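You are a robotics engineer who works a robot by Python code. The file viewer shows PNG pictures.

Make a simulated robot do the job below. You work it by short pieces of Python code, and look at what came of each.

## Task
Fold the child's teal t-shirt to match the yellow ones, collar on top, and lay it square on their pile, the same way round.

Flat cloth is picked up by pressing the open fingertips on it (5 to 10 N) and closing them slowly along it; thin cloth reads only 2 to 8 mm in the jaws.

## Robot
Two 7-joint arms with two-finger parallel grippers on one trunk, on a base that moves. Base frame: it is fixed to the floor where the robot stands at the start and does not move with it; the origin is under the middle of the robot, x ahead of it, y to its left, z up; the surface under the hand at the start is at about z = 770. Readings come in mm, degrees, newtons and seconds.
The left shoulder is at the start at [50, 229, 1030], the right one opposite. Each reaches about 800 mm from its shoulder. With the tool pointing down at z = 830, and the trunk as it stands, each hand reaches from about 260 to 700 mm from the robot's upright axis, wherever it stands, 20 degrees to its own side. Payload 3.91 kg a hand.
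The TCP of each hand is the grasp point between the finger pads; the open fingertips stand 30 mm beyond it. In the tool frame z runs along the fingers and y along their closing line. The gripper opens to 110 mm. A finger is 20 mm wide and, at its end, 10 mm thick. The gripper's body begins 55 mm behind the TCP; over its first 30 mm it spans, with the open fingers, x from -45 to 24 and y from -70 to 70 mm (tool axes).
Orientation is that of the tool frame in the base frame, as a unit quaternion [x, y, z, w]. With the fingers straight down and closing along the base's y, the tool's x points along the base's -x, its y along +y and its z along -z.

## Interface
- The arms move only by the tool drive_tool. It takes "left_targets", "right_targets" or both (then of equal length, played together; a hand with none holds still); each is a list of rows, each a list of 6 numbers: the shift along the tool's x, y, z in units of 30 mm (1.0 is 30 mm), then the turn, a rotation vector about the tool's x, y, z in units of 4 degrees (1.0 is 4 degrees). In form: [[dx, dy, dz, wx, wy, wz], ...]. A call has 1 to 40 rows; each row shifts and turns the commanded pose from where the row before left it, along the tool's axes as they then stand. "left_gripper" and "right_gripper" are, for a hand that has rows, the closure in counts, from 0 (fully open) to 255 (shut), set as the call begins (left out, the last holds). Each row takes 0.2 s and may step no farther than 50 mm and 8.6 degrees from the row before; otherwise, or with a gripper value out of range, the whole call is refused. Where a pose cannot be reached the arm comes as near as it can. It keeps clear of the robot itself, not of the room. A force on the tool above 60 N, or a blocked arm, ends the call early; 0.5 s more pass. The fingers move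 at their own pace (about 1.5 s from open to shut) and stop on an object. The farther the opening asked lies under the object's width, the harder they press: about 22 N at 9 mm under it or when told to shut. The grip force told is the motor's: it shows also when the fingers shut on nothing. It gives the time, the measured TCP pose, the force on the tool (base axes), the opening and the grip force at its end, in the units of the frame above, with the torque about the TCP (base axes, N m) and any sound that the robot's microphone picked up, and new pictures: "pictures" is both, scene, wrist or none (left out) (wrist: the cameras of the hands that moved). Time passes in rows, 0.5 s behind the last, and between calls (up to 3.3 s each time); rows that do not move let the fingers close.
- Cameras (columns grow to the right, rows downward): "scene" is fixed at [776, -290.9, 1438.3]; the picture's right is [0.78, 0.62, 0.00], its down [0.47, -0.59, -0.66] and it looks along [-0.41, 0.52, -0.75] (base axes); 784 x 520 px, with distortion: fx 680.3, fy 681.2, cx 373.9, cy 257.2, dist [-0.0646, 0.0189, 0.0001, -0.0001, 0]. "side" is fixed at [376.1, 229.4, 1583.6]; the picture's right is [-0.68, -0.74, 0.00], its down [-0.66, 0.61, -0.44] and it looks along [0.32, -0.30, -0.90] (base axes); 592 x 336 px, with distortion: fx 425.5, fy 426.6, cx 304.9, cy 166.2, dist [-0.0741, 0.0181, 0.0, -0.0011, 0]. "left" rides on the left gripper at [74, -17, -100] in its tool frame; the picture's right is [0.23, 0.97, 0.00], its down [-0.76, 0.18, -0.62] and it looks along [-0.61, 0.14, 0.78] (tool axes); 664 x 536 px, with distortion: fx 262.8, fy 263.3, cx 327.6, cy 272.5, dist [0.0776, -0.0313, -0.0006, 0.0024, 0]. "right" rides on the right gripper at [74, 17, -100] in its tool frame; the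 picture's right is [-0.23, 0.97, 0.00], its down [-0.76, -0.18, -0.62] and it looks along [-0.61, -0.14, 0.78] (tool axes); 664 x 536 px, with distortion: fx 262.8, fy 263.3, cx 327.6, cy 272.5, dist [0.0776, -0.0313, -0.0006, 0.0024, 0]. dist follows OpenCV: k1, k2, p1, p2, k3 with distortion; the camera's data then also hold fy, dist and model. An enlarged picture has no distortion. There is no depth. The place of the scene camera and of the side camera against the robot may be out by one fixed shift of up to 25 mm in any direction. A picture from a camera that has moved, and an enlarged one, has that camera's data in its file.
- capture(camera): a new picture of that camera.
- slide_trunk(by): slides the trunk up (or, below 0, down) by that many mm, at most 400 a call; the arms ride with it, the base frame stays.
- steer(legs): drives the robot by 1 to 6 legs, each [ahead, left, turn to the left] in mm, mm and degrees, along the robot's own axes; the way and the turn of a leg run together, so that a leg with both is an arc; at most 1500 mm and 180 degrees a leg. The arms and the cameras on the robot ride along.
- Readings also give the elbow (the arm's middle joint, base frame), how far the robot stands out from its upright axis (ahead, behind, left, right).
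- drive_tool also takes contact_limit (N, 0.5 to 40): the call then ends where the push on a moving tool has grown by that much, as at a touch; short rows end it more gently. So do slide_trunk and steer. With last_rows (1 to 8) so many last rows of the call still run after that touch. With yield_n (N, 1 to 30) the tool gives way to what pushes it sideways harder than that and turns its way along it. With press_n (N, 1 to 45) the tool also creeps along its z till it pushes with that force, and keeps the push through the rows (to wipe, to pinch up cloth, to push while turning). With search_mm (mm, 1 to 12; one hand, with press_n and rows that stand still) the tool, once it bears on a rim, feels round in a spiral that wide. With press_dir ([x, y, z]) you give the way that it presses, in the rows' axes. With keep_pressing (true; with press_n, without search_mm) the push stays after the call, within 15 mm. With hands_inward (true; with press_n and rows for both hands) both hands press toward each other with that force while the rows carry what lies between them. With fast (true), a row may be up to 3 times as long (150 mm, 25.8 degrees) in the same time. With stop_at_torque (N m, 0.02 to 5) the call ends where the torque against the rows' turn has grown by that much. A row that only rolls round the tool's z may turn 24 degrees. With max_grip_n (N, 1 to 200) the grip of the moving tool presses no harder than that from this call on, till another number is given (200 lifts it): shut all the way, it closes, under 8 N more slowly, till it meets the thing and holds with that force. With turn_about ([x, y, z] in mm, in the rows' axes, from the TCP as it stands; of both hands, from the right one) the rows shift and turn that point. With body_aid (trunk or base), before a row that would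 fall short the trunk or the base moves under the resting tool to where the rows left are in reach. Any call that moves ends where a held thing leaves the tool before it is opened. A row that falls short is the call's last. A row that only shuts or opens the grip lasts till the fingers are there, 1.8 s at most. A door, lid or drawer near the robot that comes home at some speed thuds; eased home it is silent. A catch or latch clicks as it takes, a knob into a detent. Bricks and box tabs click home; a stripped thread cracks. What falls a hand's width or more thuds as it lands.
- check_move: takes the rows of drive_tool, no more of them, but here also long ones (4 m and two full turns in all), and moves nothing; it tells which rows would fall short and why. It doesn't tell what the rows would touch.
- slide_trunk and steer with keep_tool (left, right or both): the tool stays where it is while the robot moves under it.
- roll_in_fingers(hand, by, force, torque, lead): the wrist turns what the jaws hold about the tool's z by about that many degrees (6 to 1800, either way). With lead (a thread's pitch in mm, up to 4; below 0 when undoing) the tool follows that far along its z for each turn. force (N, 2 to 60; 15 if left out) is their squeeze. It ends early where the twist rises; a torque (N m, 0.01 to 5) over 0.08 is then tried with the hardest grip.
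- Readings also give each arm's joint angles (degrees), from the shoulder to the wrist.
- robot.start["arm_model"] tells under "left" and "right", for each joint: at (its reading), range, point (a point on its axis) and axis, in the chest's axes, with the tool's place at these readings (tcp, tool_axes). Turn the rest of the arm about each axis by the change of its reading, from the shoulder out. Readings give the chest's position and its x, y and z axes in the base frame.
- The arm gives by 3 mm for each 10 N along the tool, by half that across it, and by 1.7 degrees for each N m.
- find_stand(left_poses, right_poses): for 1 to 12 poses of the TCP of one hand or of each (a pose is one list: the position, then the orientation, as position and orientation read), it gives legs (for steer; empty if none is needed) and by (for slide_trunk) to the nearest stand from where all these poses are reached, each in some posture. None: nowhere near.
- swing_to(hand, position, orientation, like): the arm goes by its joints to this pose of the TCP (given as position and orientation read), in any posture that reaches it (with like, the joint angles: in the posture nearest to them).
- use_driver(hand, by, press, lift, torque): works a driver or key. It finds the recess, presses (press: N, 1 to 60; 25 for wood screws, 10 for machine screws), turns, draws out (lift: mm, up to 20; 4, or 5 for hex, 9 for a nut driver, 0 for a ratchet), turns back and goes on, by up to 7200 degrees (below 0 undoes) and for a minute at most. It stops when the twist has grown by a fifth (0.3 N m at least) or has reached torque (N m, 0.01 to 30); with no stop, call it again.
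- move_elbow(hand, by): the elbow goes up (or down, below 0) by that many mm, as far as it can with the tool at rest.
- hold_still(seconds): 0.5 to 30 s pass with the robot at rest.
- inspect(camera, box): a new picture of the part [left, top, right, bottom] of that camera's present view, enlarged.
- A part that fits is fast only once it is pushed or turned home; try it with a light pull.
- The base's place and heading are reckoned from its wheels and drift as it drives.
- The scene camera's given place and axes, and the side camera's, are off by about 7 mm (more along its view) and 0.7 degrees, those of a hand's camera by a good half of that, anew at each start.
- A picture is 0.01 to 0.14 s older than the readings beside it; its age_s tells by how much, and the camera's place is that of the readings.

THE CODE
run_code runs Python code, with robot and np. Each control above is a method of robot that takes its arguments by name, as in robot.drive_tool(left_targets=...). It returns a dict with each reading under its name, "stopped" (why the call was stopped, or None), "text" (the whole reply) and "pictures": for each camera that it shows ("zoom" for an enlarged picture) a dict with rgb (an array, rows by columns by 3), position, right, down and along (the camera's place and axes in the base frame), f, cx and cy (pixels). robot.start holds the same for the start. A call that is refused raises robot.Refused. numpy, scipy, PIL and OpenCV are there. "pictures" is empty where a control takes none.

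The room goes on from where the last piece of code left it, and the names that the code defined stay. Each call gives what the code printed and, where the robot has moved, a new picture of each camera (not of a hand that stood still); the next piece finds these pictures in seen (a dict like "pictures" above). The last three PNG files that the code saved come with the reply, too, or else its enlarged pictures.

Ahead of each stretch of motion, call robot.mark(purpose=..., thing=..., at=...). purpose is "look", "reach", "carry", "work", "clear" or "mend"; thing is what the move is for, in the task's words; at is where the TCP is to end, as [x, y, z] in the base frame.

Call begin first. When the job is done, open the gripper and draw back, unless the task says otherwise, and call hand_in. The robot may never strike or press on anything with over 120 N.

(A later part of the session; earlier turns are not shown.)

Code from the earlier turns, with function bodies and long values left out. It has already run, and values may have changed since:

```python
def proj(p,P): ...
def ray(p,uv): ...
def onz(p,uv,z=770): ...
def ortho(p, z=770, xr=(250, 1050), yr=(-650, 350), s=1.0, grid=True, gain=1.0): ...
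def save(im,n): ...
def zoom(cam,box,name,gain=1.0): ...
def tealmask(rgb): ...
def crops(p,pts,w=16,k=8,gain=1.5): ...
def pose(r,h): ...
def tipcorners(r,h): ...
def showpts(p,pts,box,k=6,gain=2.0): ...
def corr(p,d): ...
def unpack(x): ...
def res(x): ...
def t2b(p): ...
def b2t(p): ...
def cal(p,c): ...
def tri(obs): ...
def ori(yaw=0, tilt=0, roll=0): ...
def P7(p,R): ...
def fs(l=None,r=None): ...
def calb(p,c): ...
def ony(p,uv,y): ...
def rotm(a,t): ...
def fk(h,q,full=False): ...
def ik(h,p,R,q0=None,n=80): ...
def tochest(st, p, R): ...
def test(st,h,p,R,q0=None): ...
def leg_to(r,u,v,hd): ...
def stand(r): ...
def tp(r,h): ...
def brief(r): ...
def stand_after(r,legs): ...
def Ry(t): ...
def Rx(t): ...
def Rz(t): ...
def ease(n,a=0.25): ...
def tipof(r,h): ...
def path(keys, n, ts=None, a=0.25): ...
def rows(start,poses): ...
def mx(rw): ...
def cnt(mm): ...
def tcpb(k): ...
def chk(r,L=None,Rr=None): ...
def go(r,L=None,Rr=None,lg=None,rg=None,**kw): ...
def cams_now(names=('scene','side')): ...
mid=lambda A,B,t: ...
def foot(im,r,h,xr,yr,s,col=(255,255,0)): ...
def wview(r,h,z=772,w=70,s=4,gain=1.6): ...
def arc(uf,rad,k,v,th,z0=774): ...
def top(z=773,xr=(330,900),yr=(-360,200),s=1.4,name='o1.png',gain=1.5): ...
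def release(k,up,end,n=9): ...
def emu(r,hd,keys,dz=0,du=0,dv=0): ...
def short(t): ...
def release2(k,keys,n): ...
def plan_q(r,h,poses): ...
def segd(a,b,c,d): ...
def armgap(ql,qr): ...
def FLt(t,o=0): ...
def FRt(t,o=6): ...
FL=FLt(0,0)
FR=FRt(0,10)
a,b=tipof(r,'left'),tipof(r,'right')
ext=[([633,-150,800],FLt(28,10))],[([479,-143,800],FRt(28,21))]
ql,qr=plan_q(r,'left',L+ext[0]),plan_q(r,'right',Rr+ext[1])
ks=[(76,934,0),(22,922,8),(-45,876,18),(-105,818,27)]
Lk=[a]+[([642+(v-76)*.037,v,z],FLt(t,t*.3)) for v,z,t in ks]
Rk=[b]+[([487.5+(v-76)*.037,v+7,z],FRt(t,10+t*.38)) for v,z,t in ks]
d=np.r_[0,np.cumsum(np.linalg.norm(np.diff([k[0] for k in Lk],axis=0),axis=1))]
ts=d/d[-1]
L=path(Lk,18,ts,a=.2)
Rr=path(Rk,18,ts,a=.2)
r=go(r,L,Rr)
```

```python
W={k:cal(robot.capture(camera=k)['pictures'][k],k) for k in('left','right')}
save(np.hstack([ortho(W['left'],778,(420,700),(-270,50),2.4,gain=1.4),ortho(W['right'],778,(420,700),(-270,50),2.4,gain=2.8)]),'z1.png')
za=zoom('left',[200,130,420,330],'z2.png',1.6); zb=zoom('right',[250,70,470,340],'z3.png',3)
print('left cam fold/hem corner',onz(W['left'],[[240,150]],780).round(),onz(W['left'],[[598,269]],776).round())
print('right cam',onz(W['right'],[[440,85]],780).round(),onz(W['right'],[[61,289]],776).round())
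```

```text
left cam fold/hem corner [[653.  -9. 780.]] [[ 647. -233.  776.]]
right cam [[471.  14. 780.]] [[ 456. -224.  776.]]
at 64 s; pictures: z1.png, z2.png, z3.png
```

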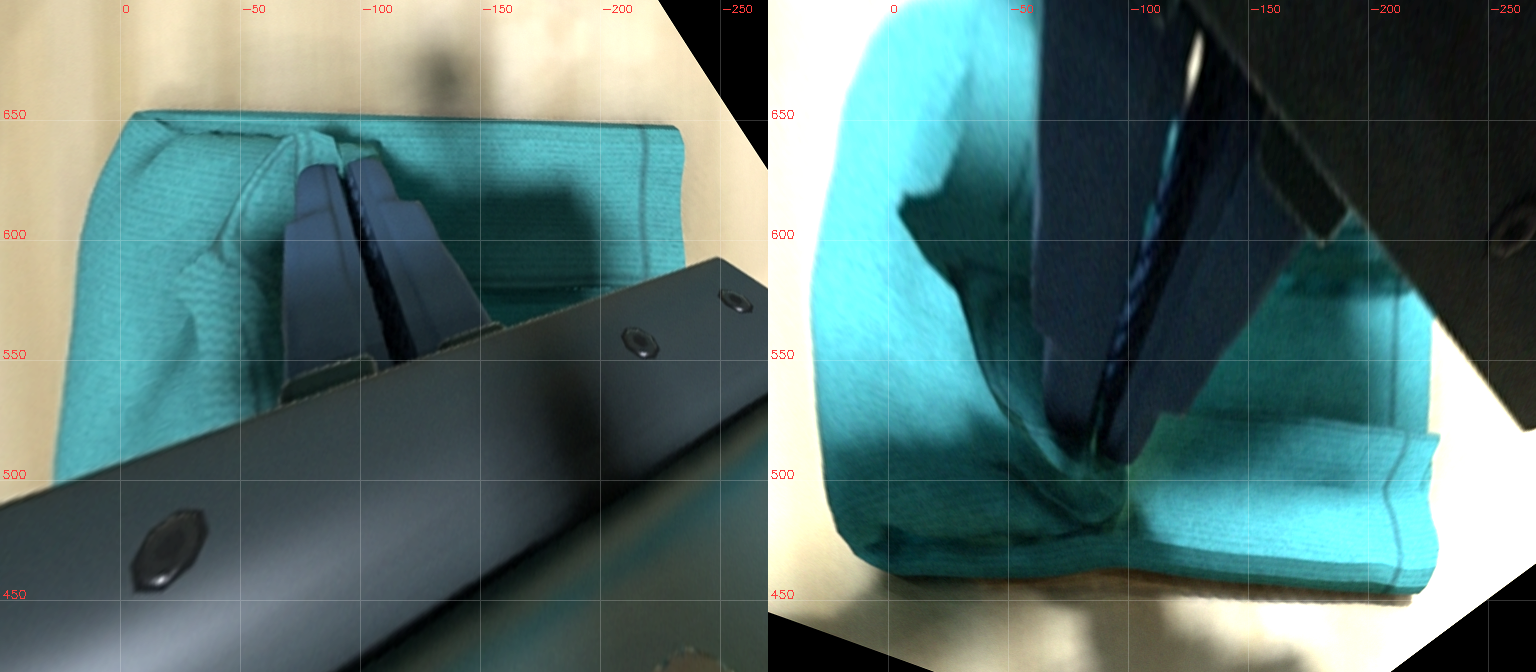

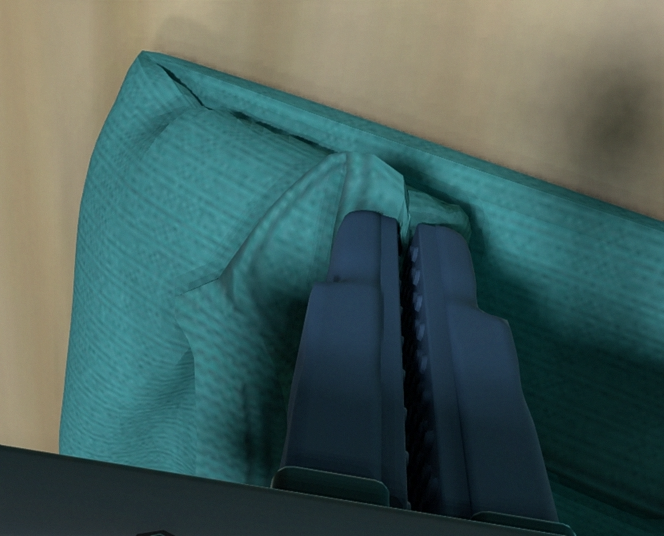

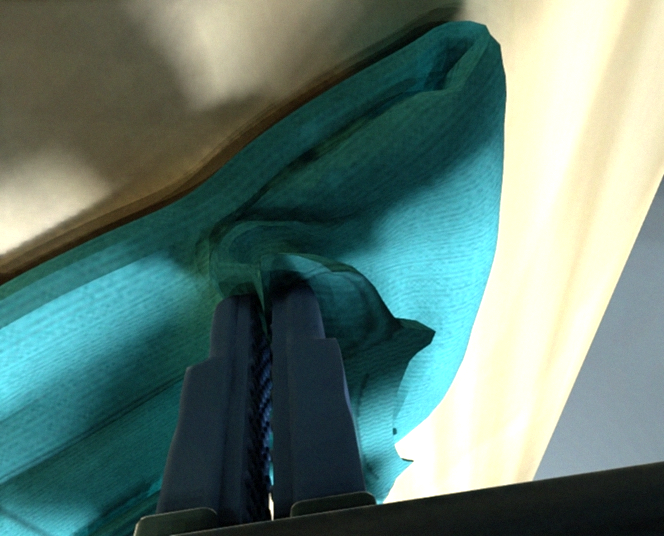

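```python
a,b=tipof(r,'left'),tipof(r,'right')
L=path([a,([634.5,-143,805],FLt(30,10))],6,a=.35); Rr=path([b,([479.5,-140,805],FRt(30,21))],6,a=.35)
print(short(chk(r,L,Rr)))
r=go(r,L,Rr)
c=top(z=782,xr=(400,750),yr=(-360,200),s=1.4)
W={k:cal(robot.capture(camera=k)['pictures'][k],k) for k in('left','right')}
save(np.hstack([ortho(W['left'],779,(420,700),(-270,50),2.4,gain=1.4),ortho(W['right'],779,(420,700),(-270,50),2.4,gain=2.2)]),'z1.png')
```

```text
every row is in reach
t 65.9 stopped None stand (np.float64(104.6), np.float64(-92.8), -1.9, 1031.3)
left tcp [ 628.8 -159.4  831.4] tip [ 634.  -144.7  805.8] z [ 0.17  0.49 -0.85] y [-0.03 -0.86 -0.5 ] F [-0.3, 0.3, 0.5] open 2.5 grip 8.9 q [  97.  -20. -115.   44.  -88.   98.   59.]
right tcp [ 467.4 -153.6  829. ] tip [ 478.3 -139.5  804.9] z [ 0.36  0.47 -0.8 ] y [0.03 0.86 0.51] F [1.9, 0.3, 0.2] open 3.7 grip 21.8 q [  85.   46.  -96.  135. -124.   57.  -76.]
at 66 s; pictures: scene, right, left, side, o1.png, z1.png
```

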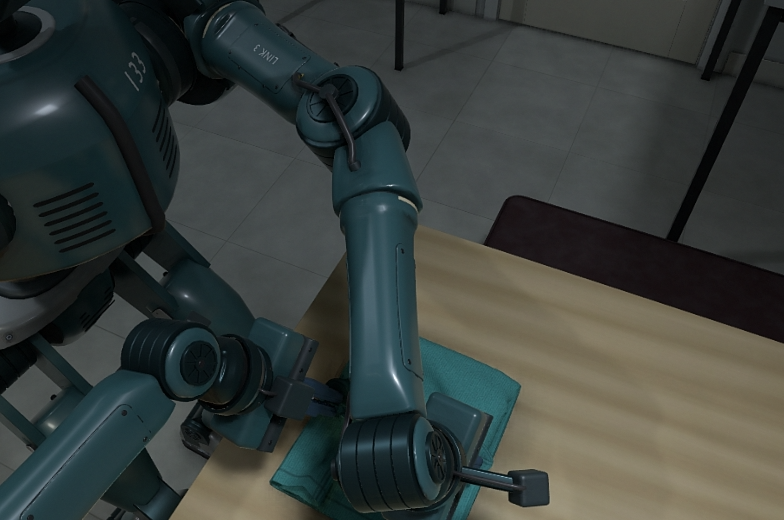

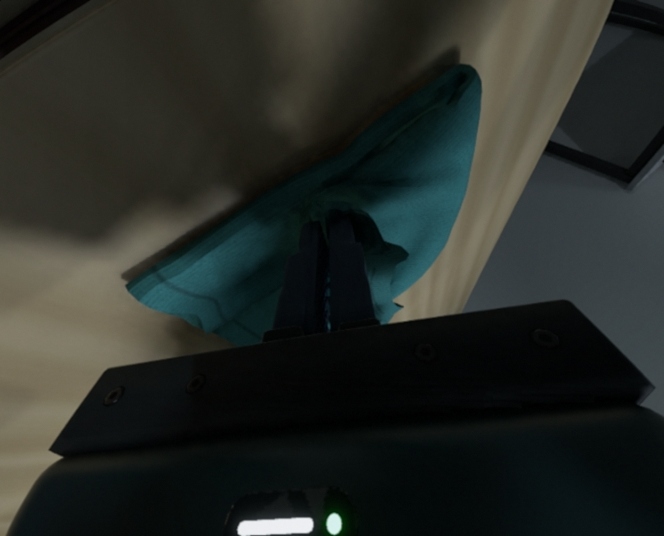

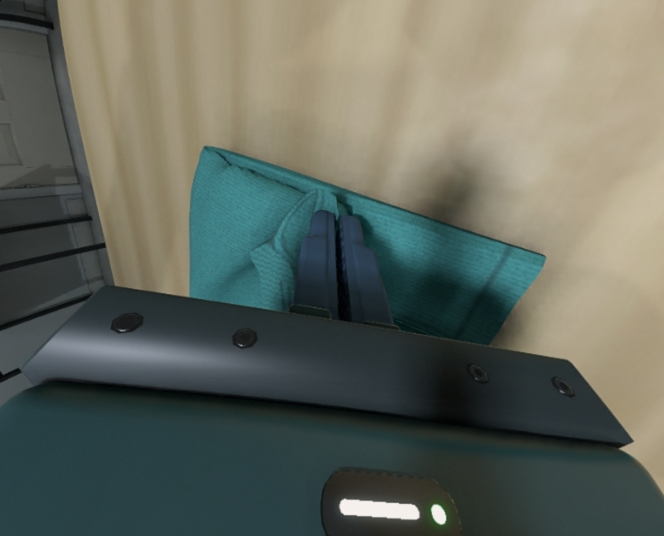

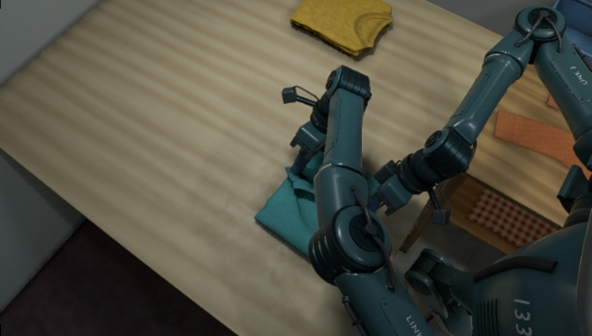

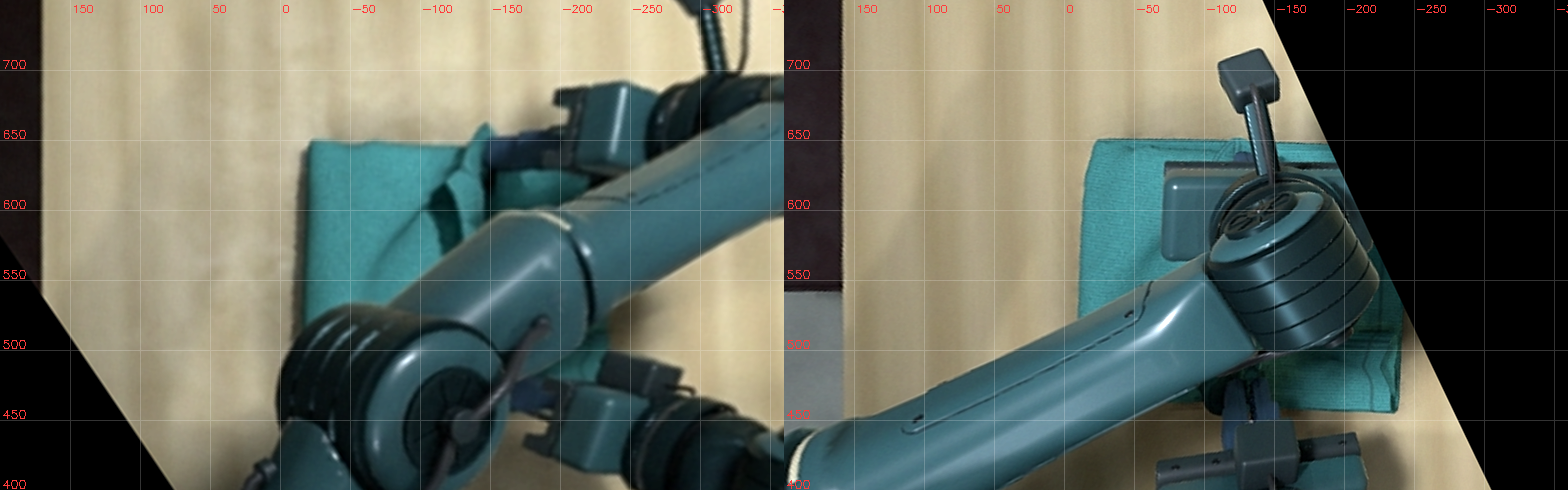

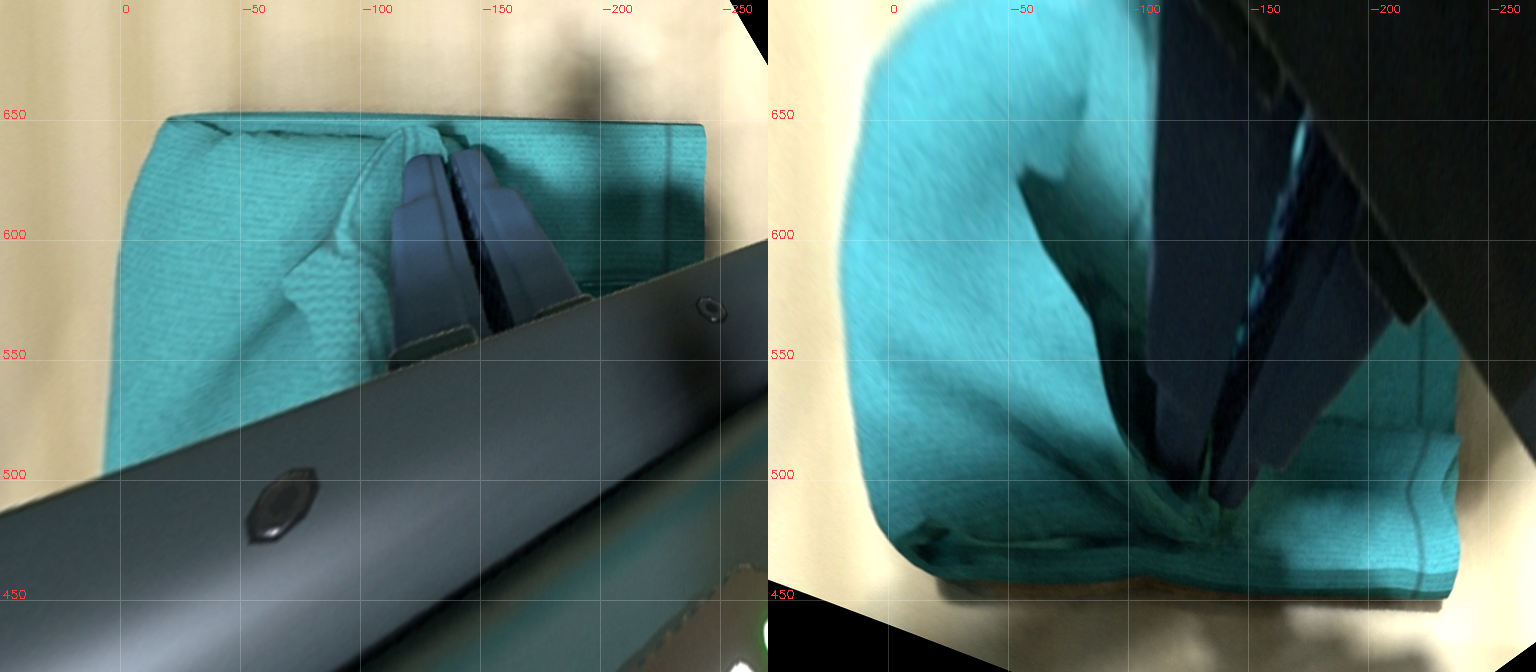

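```python
a,b=tipof(r,'left'),tipof(r,'right')
Lk=[a,([634,-150,842],FLt(26,11)),([633.5,-166,852],FLt(22,12)),([633,-181,832],FLt(20,13)),([633,-186,806],FLt(20,14))]
Rk=[b,([479,-147,842],FRt(26,21)),([478.5,-165,852],FRt(22,22)),([478,-181,832],FRt(20,23)),([478,-186,806],FRt(20,24))]
ts=[0,.3,.52,.77,1]
L=path(Lk,11,ts,a=.25); Rr=path(Rk,11,ts,a=.25)
t=chk(r,L,Rr); print(short(t))
ql,qr=plan_q(r,'left',L),plan_q(r,'right',Rr)
print([armgap(p[0],q[0]) for p,q in zip(ql,qr)]); print(ql[-1],qr[-1])
if t.startswith('every'):
    r=go(r,L,Rr)
    c=top(z=782,xr=(400,750),yr=(-360,200),s=1.4)
    W={k:cal(robot.capture(camera=k)['pictures'][k],k) for k in('left','right')}
    save(np.hstack([ortho(W['left'],779,(420,700),(-290,30),2.4,gain=1.4),ortho(W['right'],779,(420,700),(-290,30),2.4,gain=2.2)]),'z1.png')
```

```text
every row is in reach
[154, 153, 153, 152, 154, 155, 156, 156, 156, 156, 156]
(array([  97.83019823,  -19.9120208 , -111.33439382,   47.65470098,
        -88.8952903 ,   90.27304211,   63.41204712]), np.float64(0.02037564007883309)) (array([  89.4370382 ,   49.17757611,  -98.36464109,  138.48064565,
       -122.43110157,   65.83175964,  -79.20287811]), np.float64(0.0791231274358035))
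t 68.4 stopped None stand (np.float64(104.6), np.float64(-92.8), -1.9, 1032.2)
left tcp [ 626.3 -194.9  833.2] tip [ 633.6 -184.9  805.9] z [ 0.24  0.33 -0.91] y [-0.03 -0.94 -0.35] F [-0.5, -0.4, -0.1] open 2.5 grip 8.5 q [  98.  -19. -111.   49.  -89.   90.   64.]
right tcp [ 468.2 -195.   832.1] tip [ 480.3 -185.7  806.3] z [ 0.4   0.31 -0.86] y [0.03 0.93 0.35] F [0.2, 0.5, 0.4] open 3.6 grip 22.0 q [  89.   49.  -98.  138. -122.   66.  -79.]
at 68 s; pictures: scene, right, left, side, o1.png, z1.png
```

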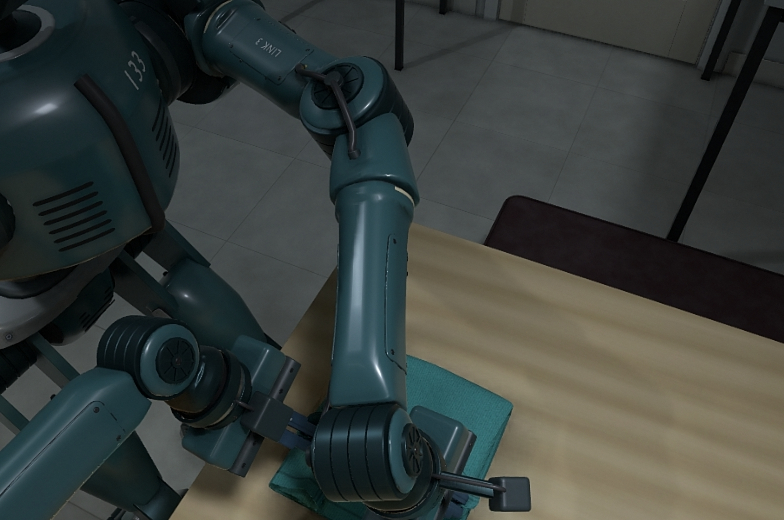

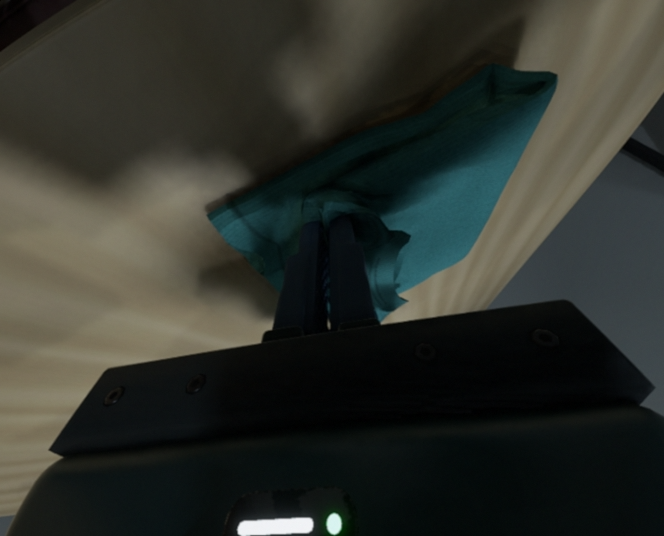

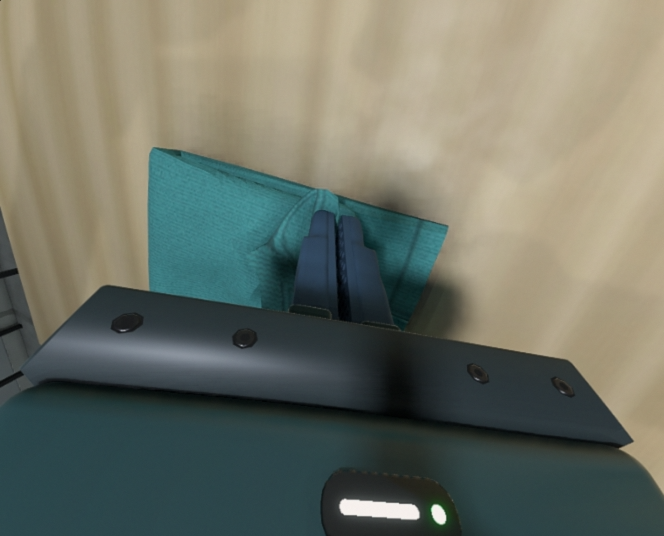

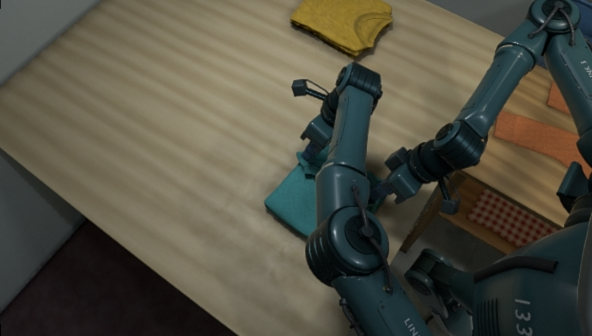

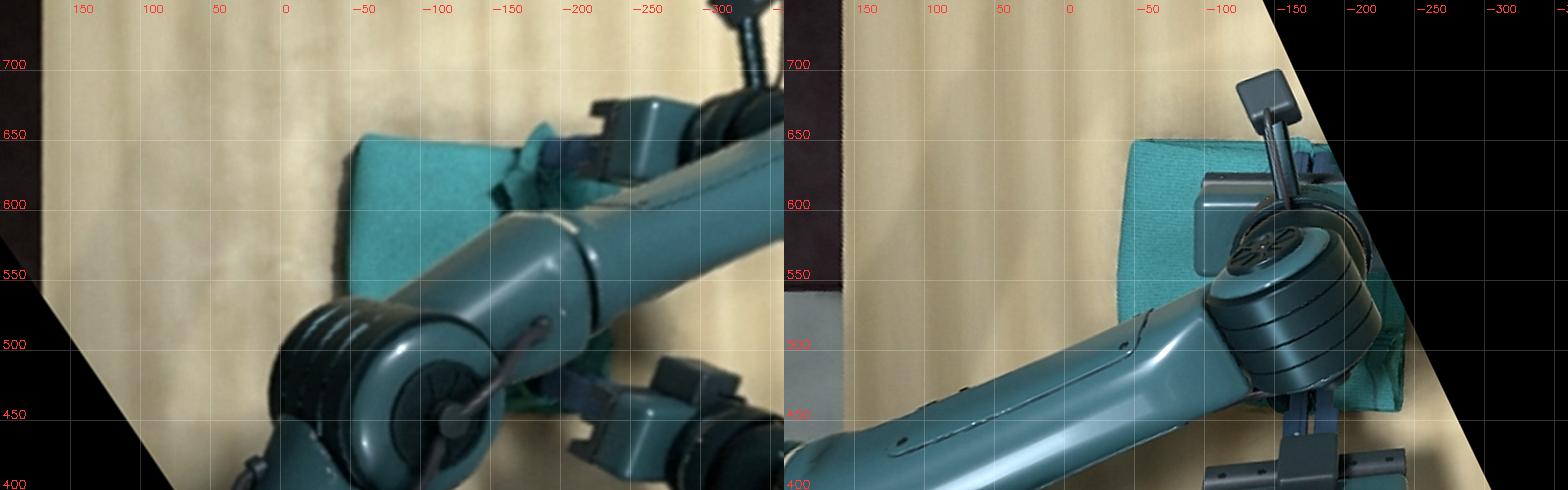

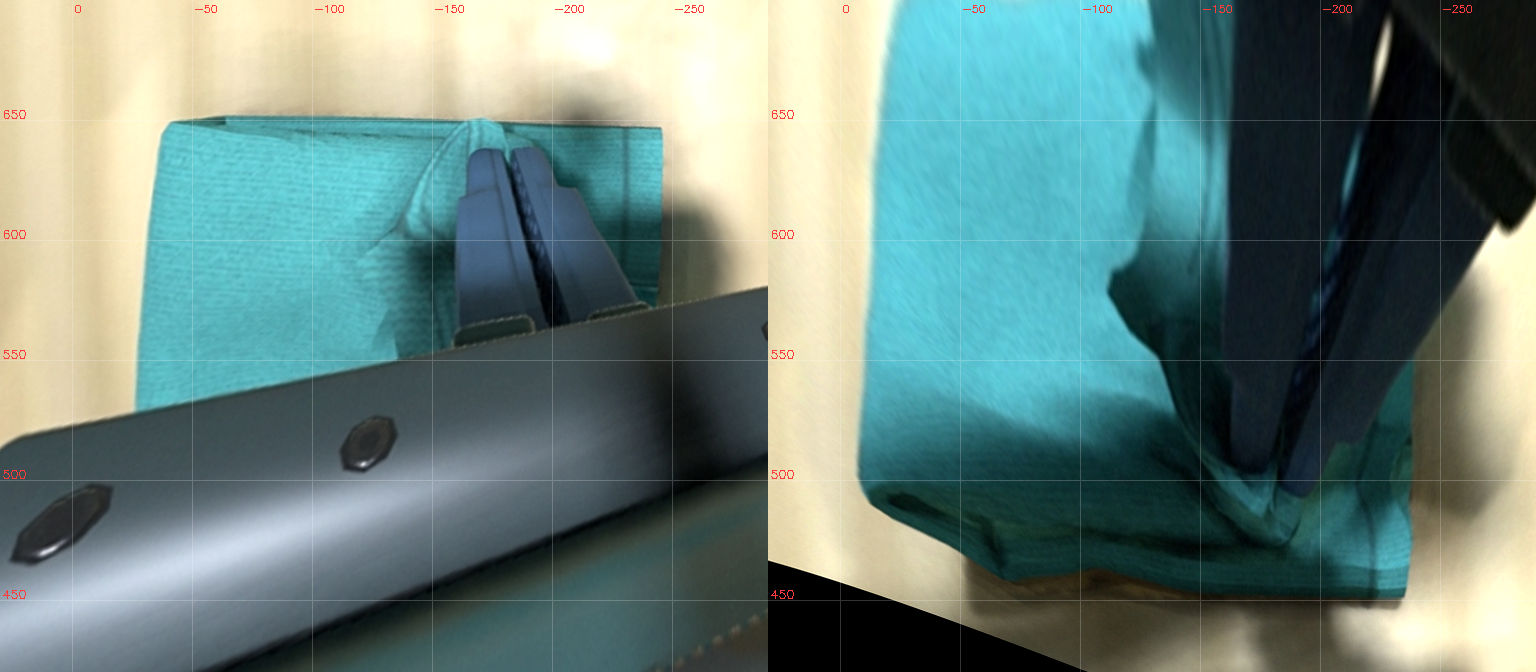

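```python
za=zoom('left',[130,120,380,260],'z2.png',1.6); zb=zoom('right',[330,40,580,270],'z3.png',3); zc=zoom('side',[250,150,340,240],'z1.png',1.8)
cs=cams_now()
print('far fold corner',tri([(cs['scene'],(512,403)),(cs['side'],(264.5,203)),(W['left'],(152,150))]))
```

```text
far fold corner (array([648.27627525, -54.80333055, 792.22453924]), [array([-0.8,  0.1]), array([-0.8, -0.2]), array([0.6, 1.3])])
at 68 s; pictures: z2.png, z3.png, z1.png
```

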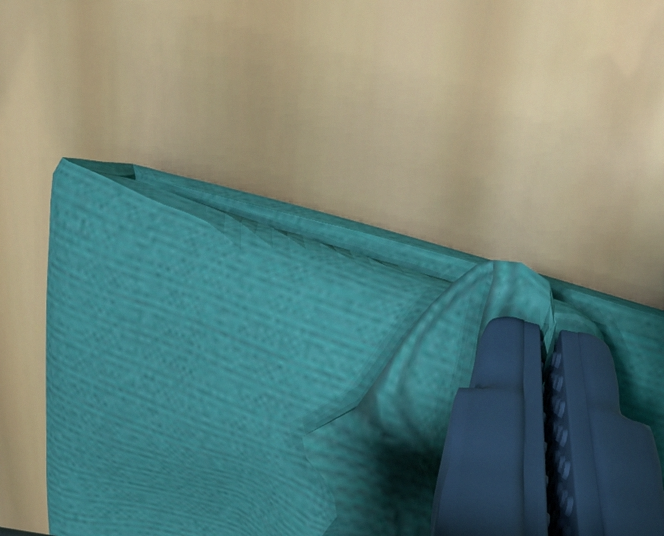

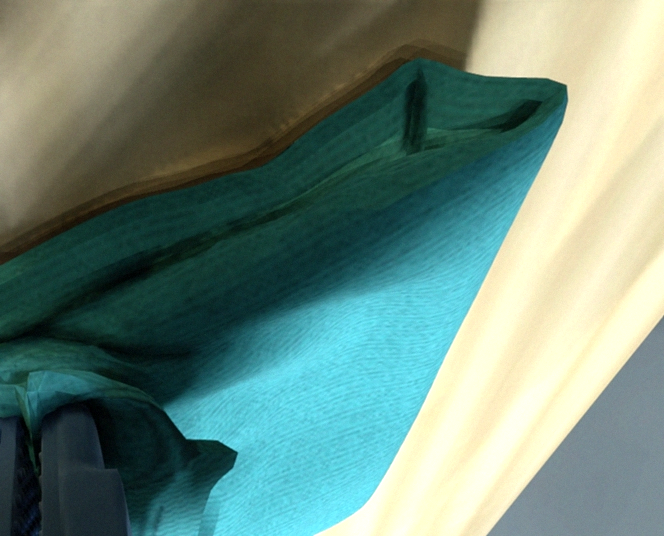

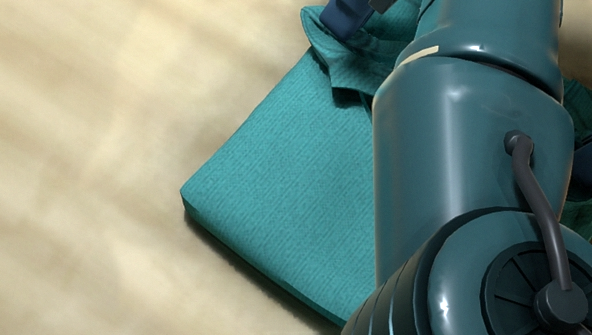

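```python
a,b=tipof(r,'left'),tipof(r,'right')
def rel3(k,end,n):
    p,R=k; z=R[:,2]
    return [(p+[0,0,2],R),(p+[0,0,4],R),(p+[0,0,7],R)]+path([(p+[0,0,7],R),(p-z*12+[0,0,35],mid(R,end[1],.2)),end],n,a=.3)
L=rel3(a,([640,-90,880],FLt(0,0)),9); Rr=rel3(b,([485,-130,870],FRt(0,10)),9)
t=chk(r,L,Rr); print(short(t),mx(rows(a,L)),mx(rows(b,Rr)))
print([armgap(p[0],q[0]) for p,q in zip(plan_q(r,'left',L),plan_q(r,'right',Rr))])
robot.mark(purpose='clear',thing="teal t-shirt, shoulders",at=tcpb(Rr[-1]))
if t.startswith('every'):
    r=go(r,L,Rr,lg=42,rg=42)
    c=top(z=788,xr=(400,750),yr=(-360,100),s=1.7)
```

```text
every row is in reach (np.float64(30.6), np.float64(4.3)) (np.float64(21.5), np.float64(5.0))
[153, 154, 154, 154, 156, 158, 161, 162, 163, 164, 165, 166]
t 71.3 stopped None stand (np.float64(104.6), np.float64(-92.9), -1.9, 1032.2)
left tcp [641.  -90.7 909.9] tip [640.9 -90.8 879.9] z [-0. -0. -1.] y [-0.04 -1.    0.  ] F [0.7, 0.0, -0.1] open 41.1 grip 0.1 q [103.  10. -98.  67. -76.  90.  56.]
right tcp [ 477.9 -130.8  900.4] tip [ 483.2 -130.7  870.9] z [ 0.17  0.   -0.98] y [0.04 1.   0.01] F [0.2, 0.3, -0.9] open 41.8 grip 0.1 q [104.  22. -93. 116. -88.  86. -86.]
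at 71 s; pictures: scene, right, left, side, o1.png
```

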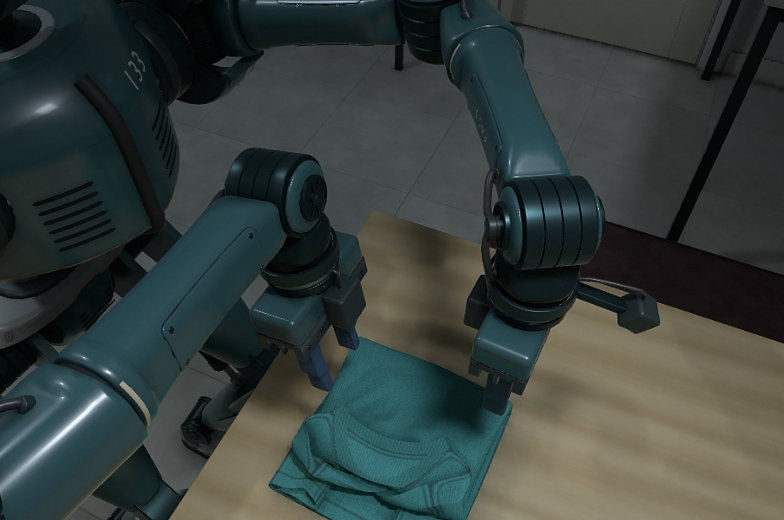

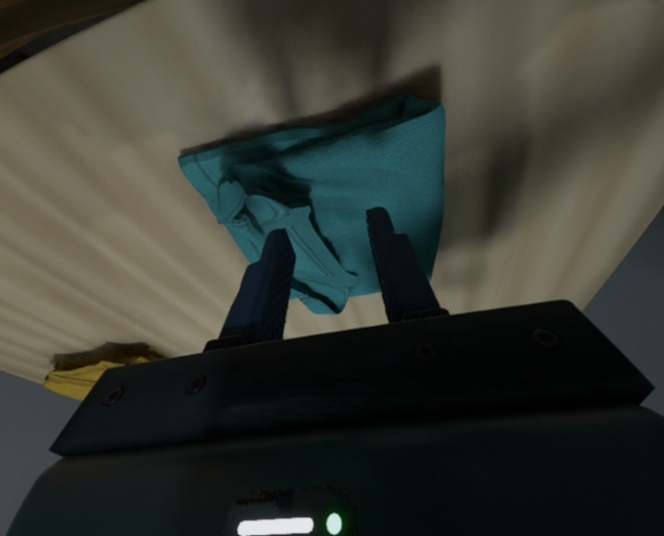

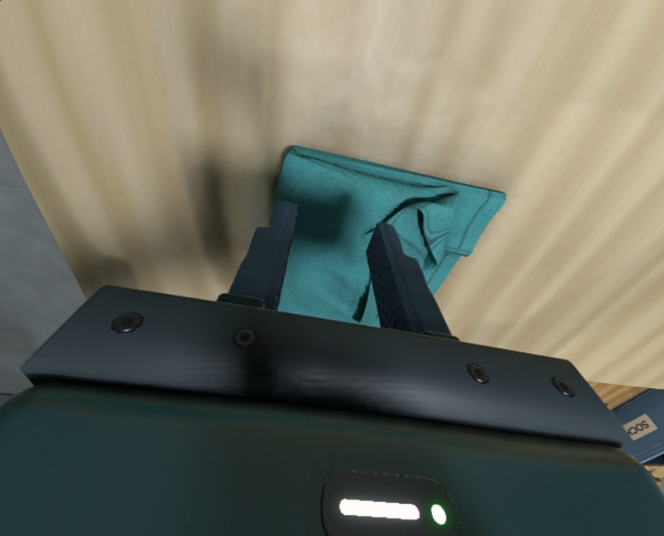

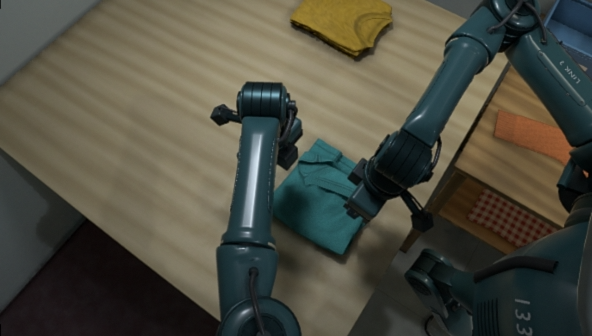

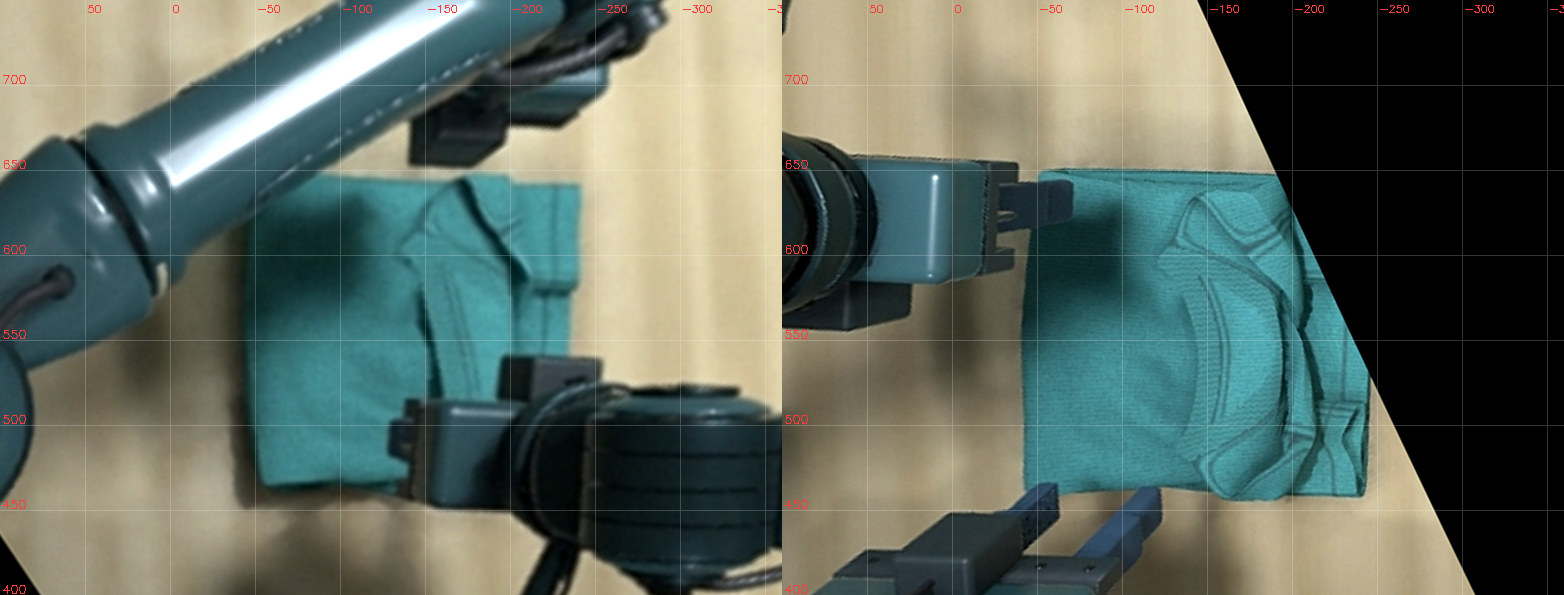

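```python
A=cal(zoom('scene',[260,360,510,520],'z1.png',2.0),'scene'); B=cal(zoom('side',[280,130,380,220],'z2.png',1.9),'side')
Cr=cal(zoom('right',[170,90,450,320],'z3.png',2.6),'right')
Cl=cal(robot.inspect(camera='left',box=[270,130,520,330])['pictures']['zoom'],'left')
```

```text
at 71 s; pictures: z1.png, z2.png, z3.png
```

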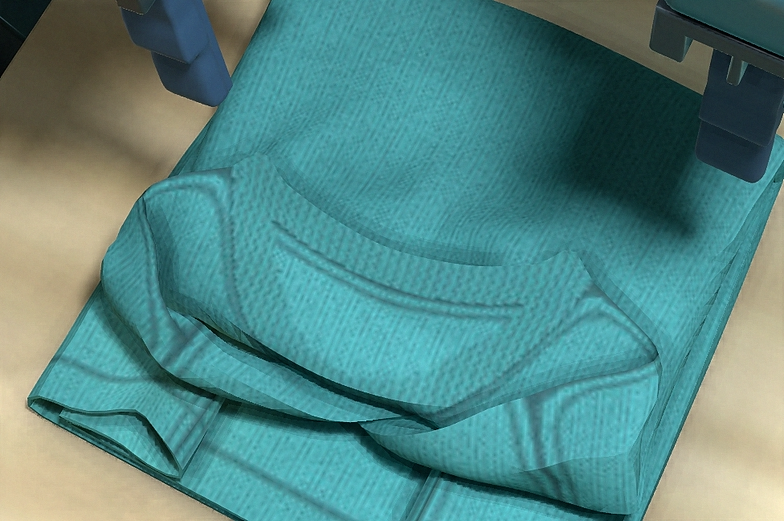

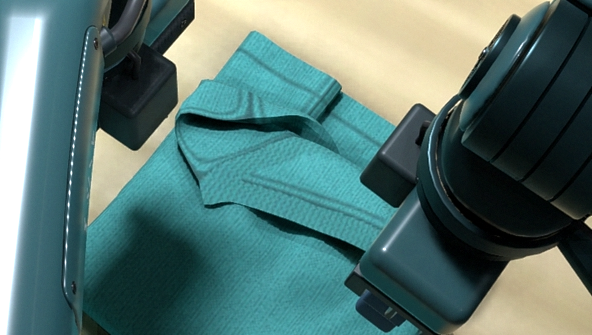

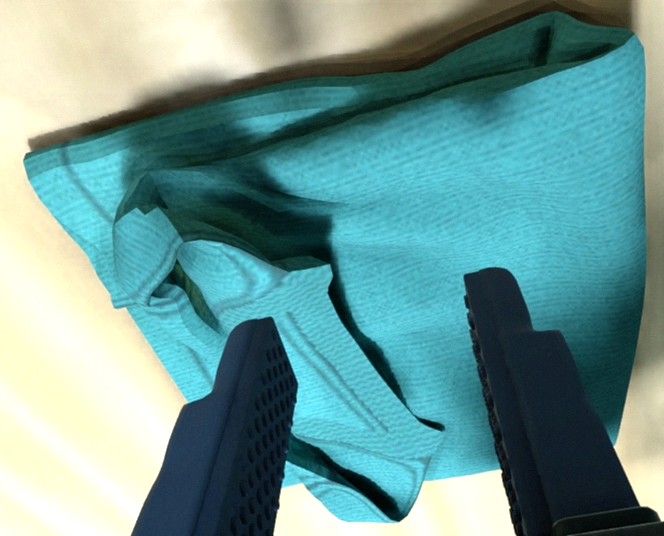

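```python
save(np.clip(Cl['rgb']*1.5,0,255).astype(np.uint8),'z4.png')
save(np.vstack([np.hstack([ortho(A,800,(440,670),(-260,-30),3,gain=2.1),ortho(B,800,(440,670),(-260,-30),3,gain=2.0)]),np.hstack([ortho(Cl,800,(440,670),(-260,-30),3,gain=1.5),ortho(Cr,800,(440,670),(-260,-30),3,gain=2.6)])]),'z5.png')
print([k['position'].round() for k in (A,B,Cl,Cr)])
```

```text
[array([ 676., -440., 1438.]), array([ 408.,  151., 1583.]), array([ 711.,  -75., 1008.]), array([ 392., -111.,  984.])]
at 71 s; pictures: z4.png, z5.png
```

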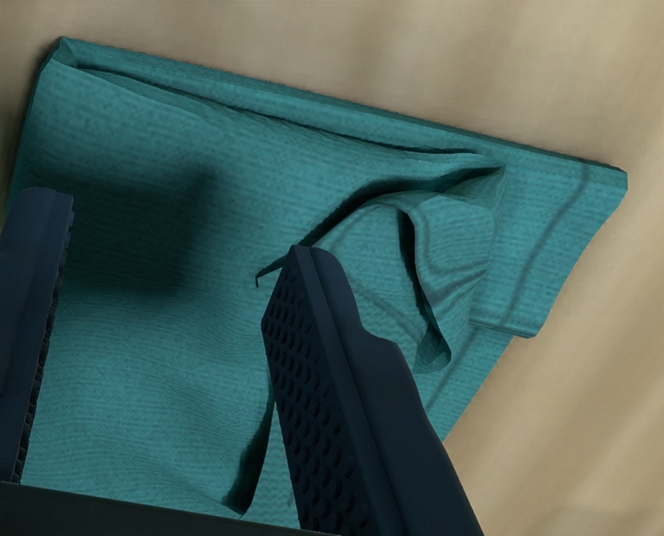

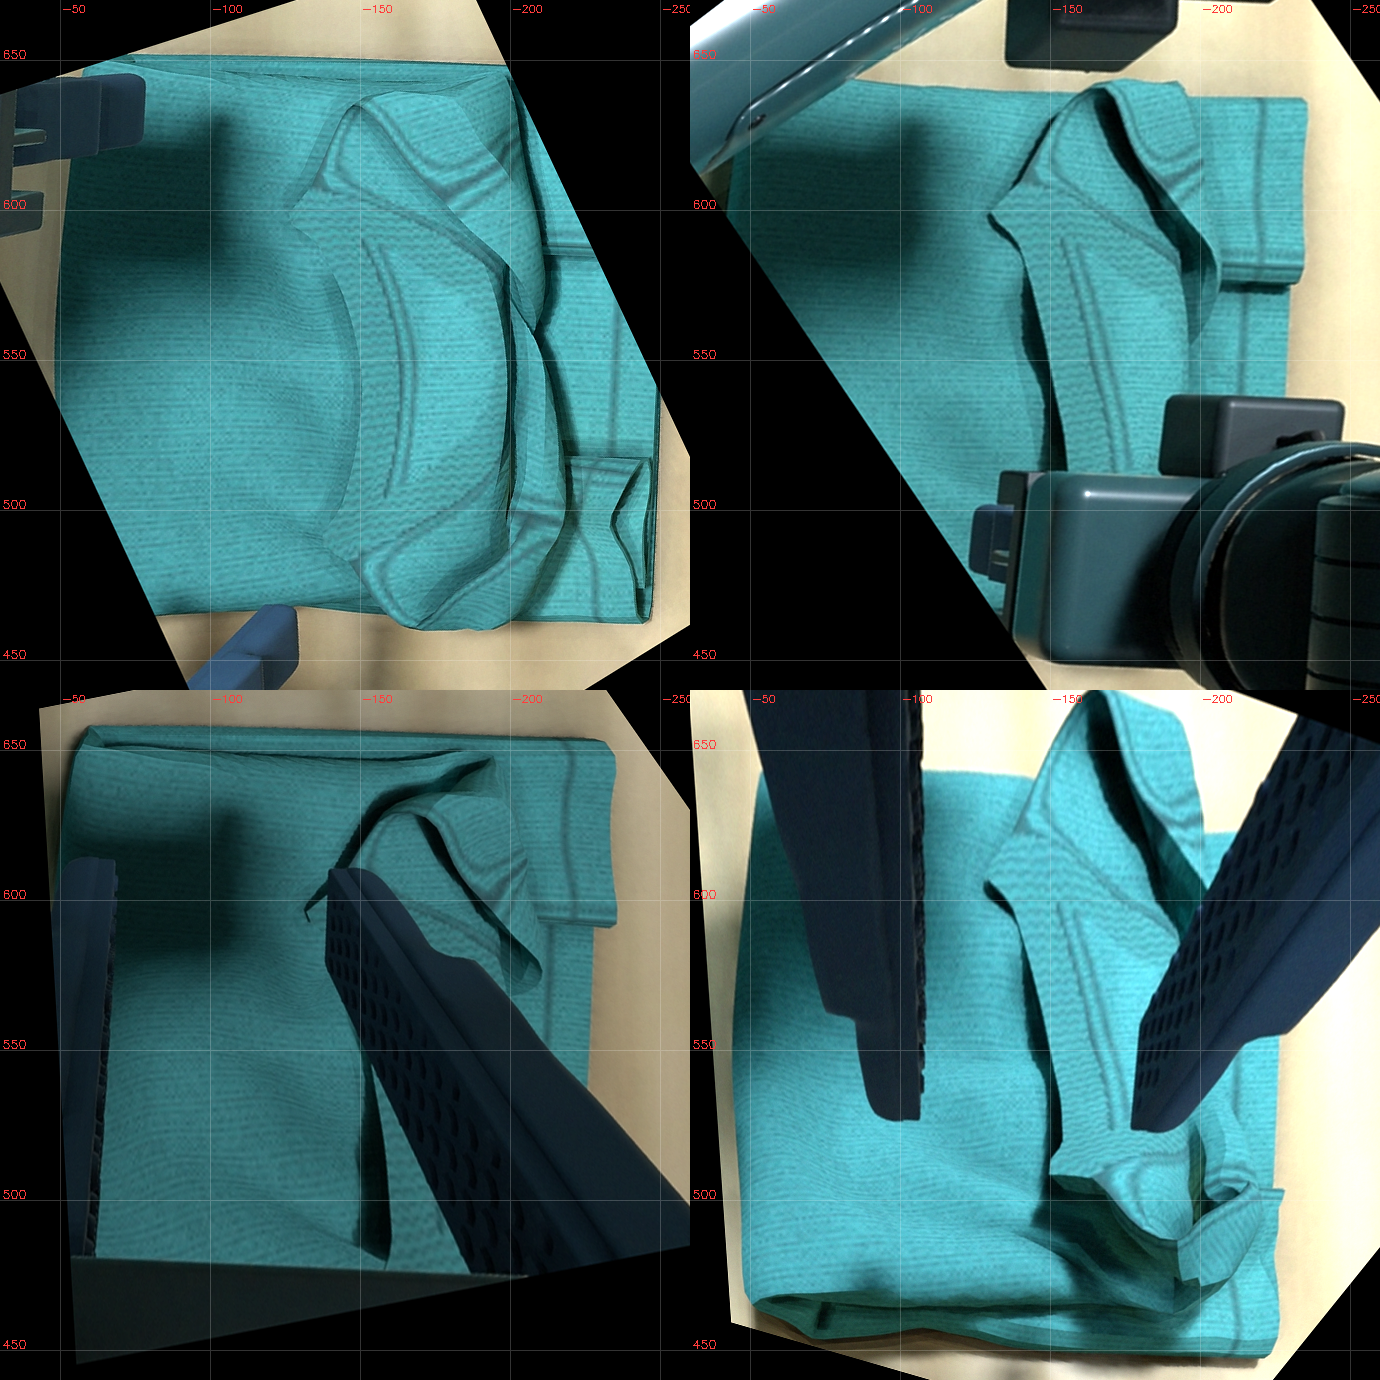

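```python
a,b=tipof(r,'left'),tipof(r,'right')
SL,SR=FLt(0,14),FRt(0,24)
Lk=[a,([625,-88,822],FLt(0,8)),([623,-113,806],FLt(0,11)),([621,-180,806],SL),([619,-225,800],SL),([618,-250,796],SL)]
Rk=[b,([489,-92,824],FRt(0,20)),([488,-113,808],FRt(0,22)),([486,-180,808],SR),([484,-225,802],SR),([483,-250,798],SR)]
ts=[0,.22,.36,.66,.87,1]
L=path(Lk,16,ts,a=.2); Rr=path(Rk,16,ts,a=.2)
L+=path([L[-1],([618,-245,840],FLt(0,12)),([600,-60,920],FLt(0,4)),([500,200,950],ori(150))],16,a=.25)
Rr+=path([Rr[-1],([483,-250,840],FRt(0,22)),([470,-200,900],FRt(0,10))],16,a=.3)
t=chk(r,L,Rr); print(short(t),mx(rows(a,L)),mx(rows(b,Rr)))
ql,qr=plan_q(r,'left',L),plan_q(r,'right',Rr)
print([armgap(p[0],q[0]) for p,q in zip(ql,qr)]); print(ql[15],qr[15])
```

```text
every row is in reach (np.float64(51.9), np.float64(4.4)) (np.float64(20.0), np.float64(3.5))
[165, 158, 149, 142, 139, 138, 137, 137, 136, 136, 136, 136, 136, 136, 136, 136, 137, 141, 146, 151, 164, 187, 218, 245, 271, 296, 321, 346, 370, 388, 399, 402]
(array([  95.31230894,  -15.06434532, -103.66233765,   56.26264865,
        -90.90382092,   76.3285763 ,   72.30156882]), np.float64(0.10292242055038535)) (array([ 102.84037663,   45.57253953, -111.33365984,  137.31610145,
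       -117.54423233,   75.96194523,  -83.21589102]), np.float64(0.049719872428930306))
at 71 s; pictures: scene, side
```

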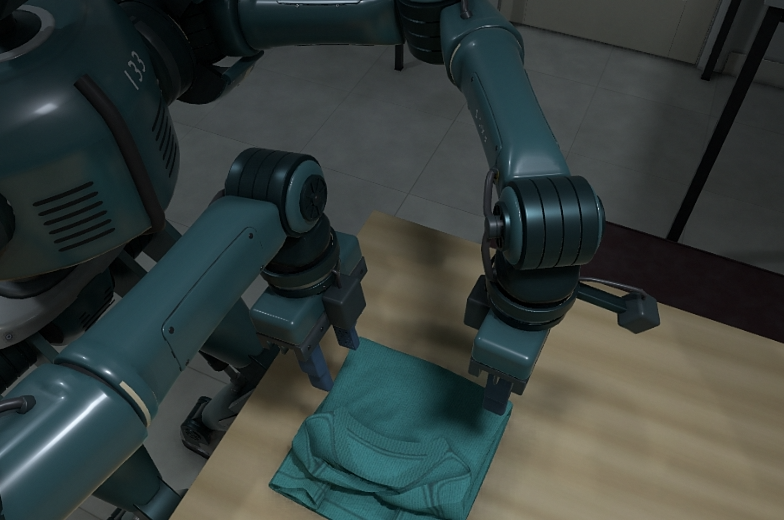

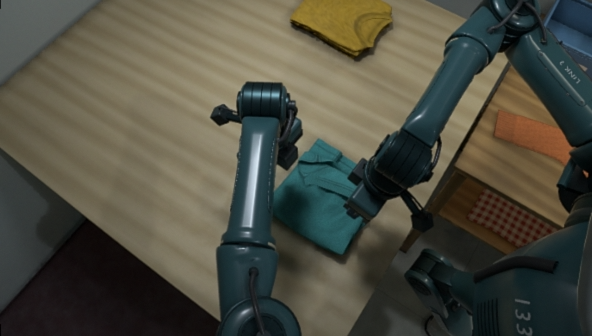

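```python
L=L[:16]; Rr=Rr[:16]
L+=path([L[-1],([618,-245,840],FLt(0,12)),([600,-60,920],FLt(0,4)),([500,200,950],ori(150))],18,a=.25)
Rr+=path([Rr[-1],([483,-250,840],FRt(0,22)),([470,-200,900],FRt(0,10))],18,a=.3)
print(mx(rows(a,L)))
robot.mark(purpose='work',thing="teal t-shirt: smooth the collar end flat",at=tcpb(Rr[15]))
r=go(r,L,Rr)
c=top(z=790,xr=(400,750),yr=(-360,100),s=1.7)
A=cal(zoom('scene',[260,330,530,520],'z1.png',2.0),'scene'); Cr=cal(zoom('right',[190,60,520,330],'z3.png',2.4),'right')
```

```text
(np.float64(46.8), np.float64(3.9))
t 78.5 stopped None stand (np.float64(104.6), np.float64(-92.8), -1.9, 1029.4)
left tcp [499.3 200.  981.2] tip [499.4 200.  951.2] z [ 0.  0. -1.] y [-0.5  -0.87 -0.  ] F [0.1, -0.4, 0.6] open 41.1 grip 0.0 q [112.  68. -89. 113. -73. 106.  20.]
right tcp [ 466.3 -198.9  927. ] tip [ 471.7 -198.9  897.5] z [ 0.18 -0.   -0.98] y [0.03 1.   0.  ] F [-0.1, -0.5, -0.1] open 41.8 grip 0.0 q [114.  35. -97. 124. -80.  84. -92.]
at 79 s; pictures: scene, right, left, side, o1.png, z1.png, z3.png
```

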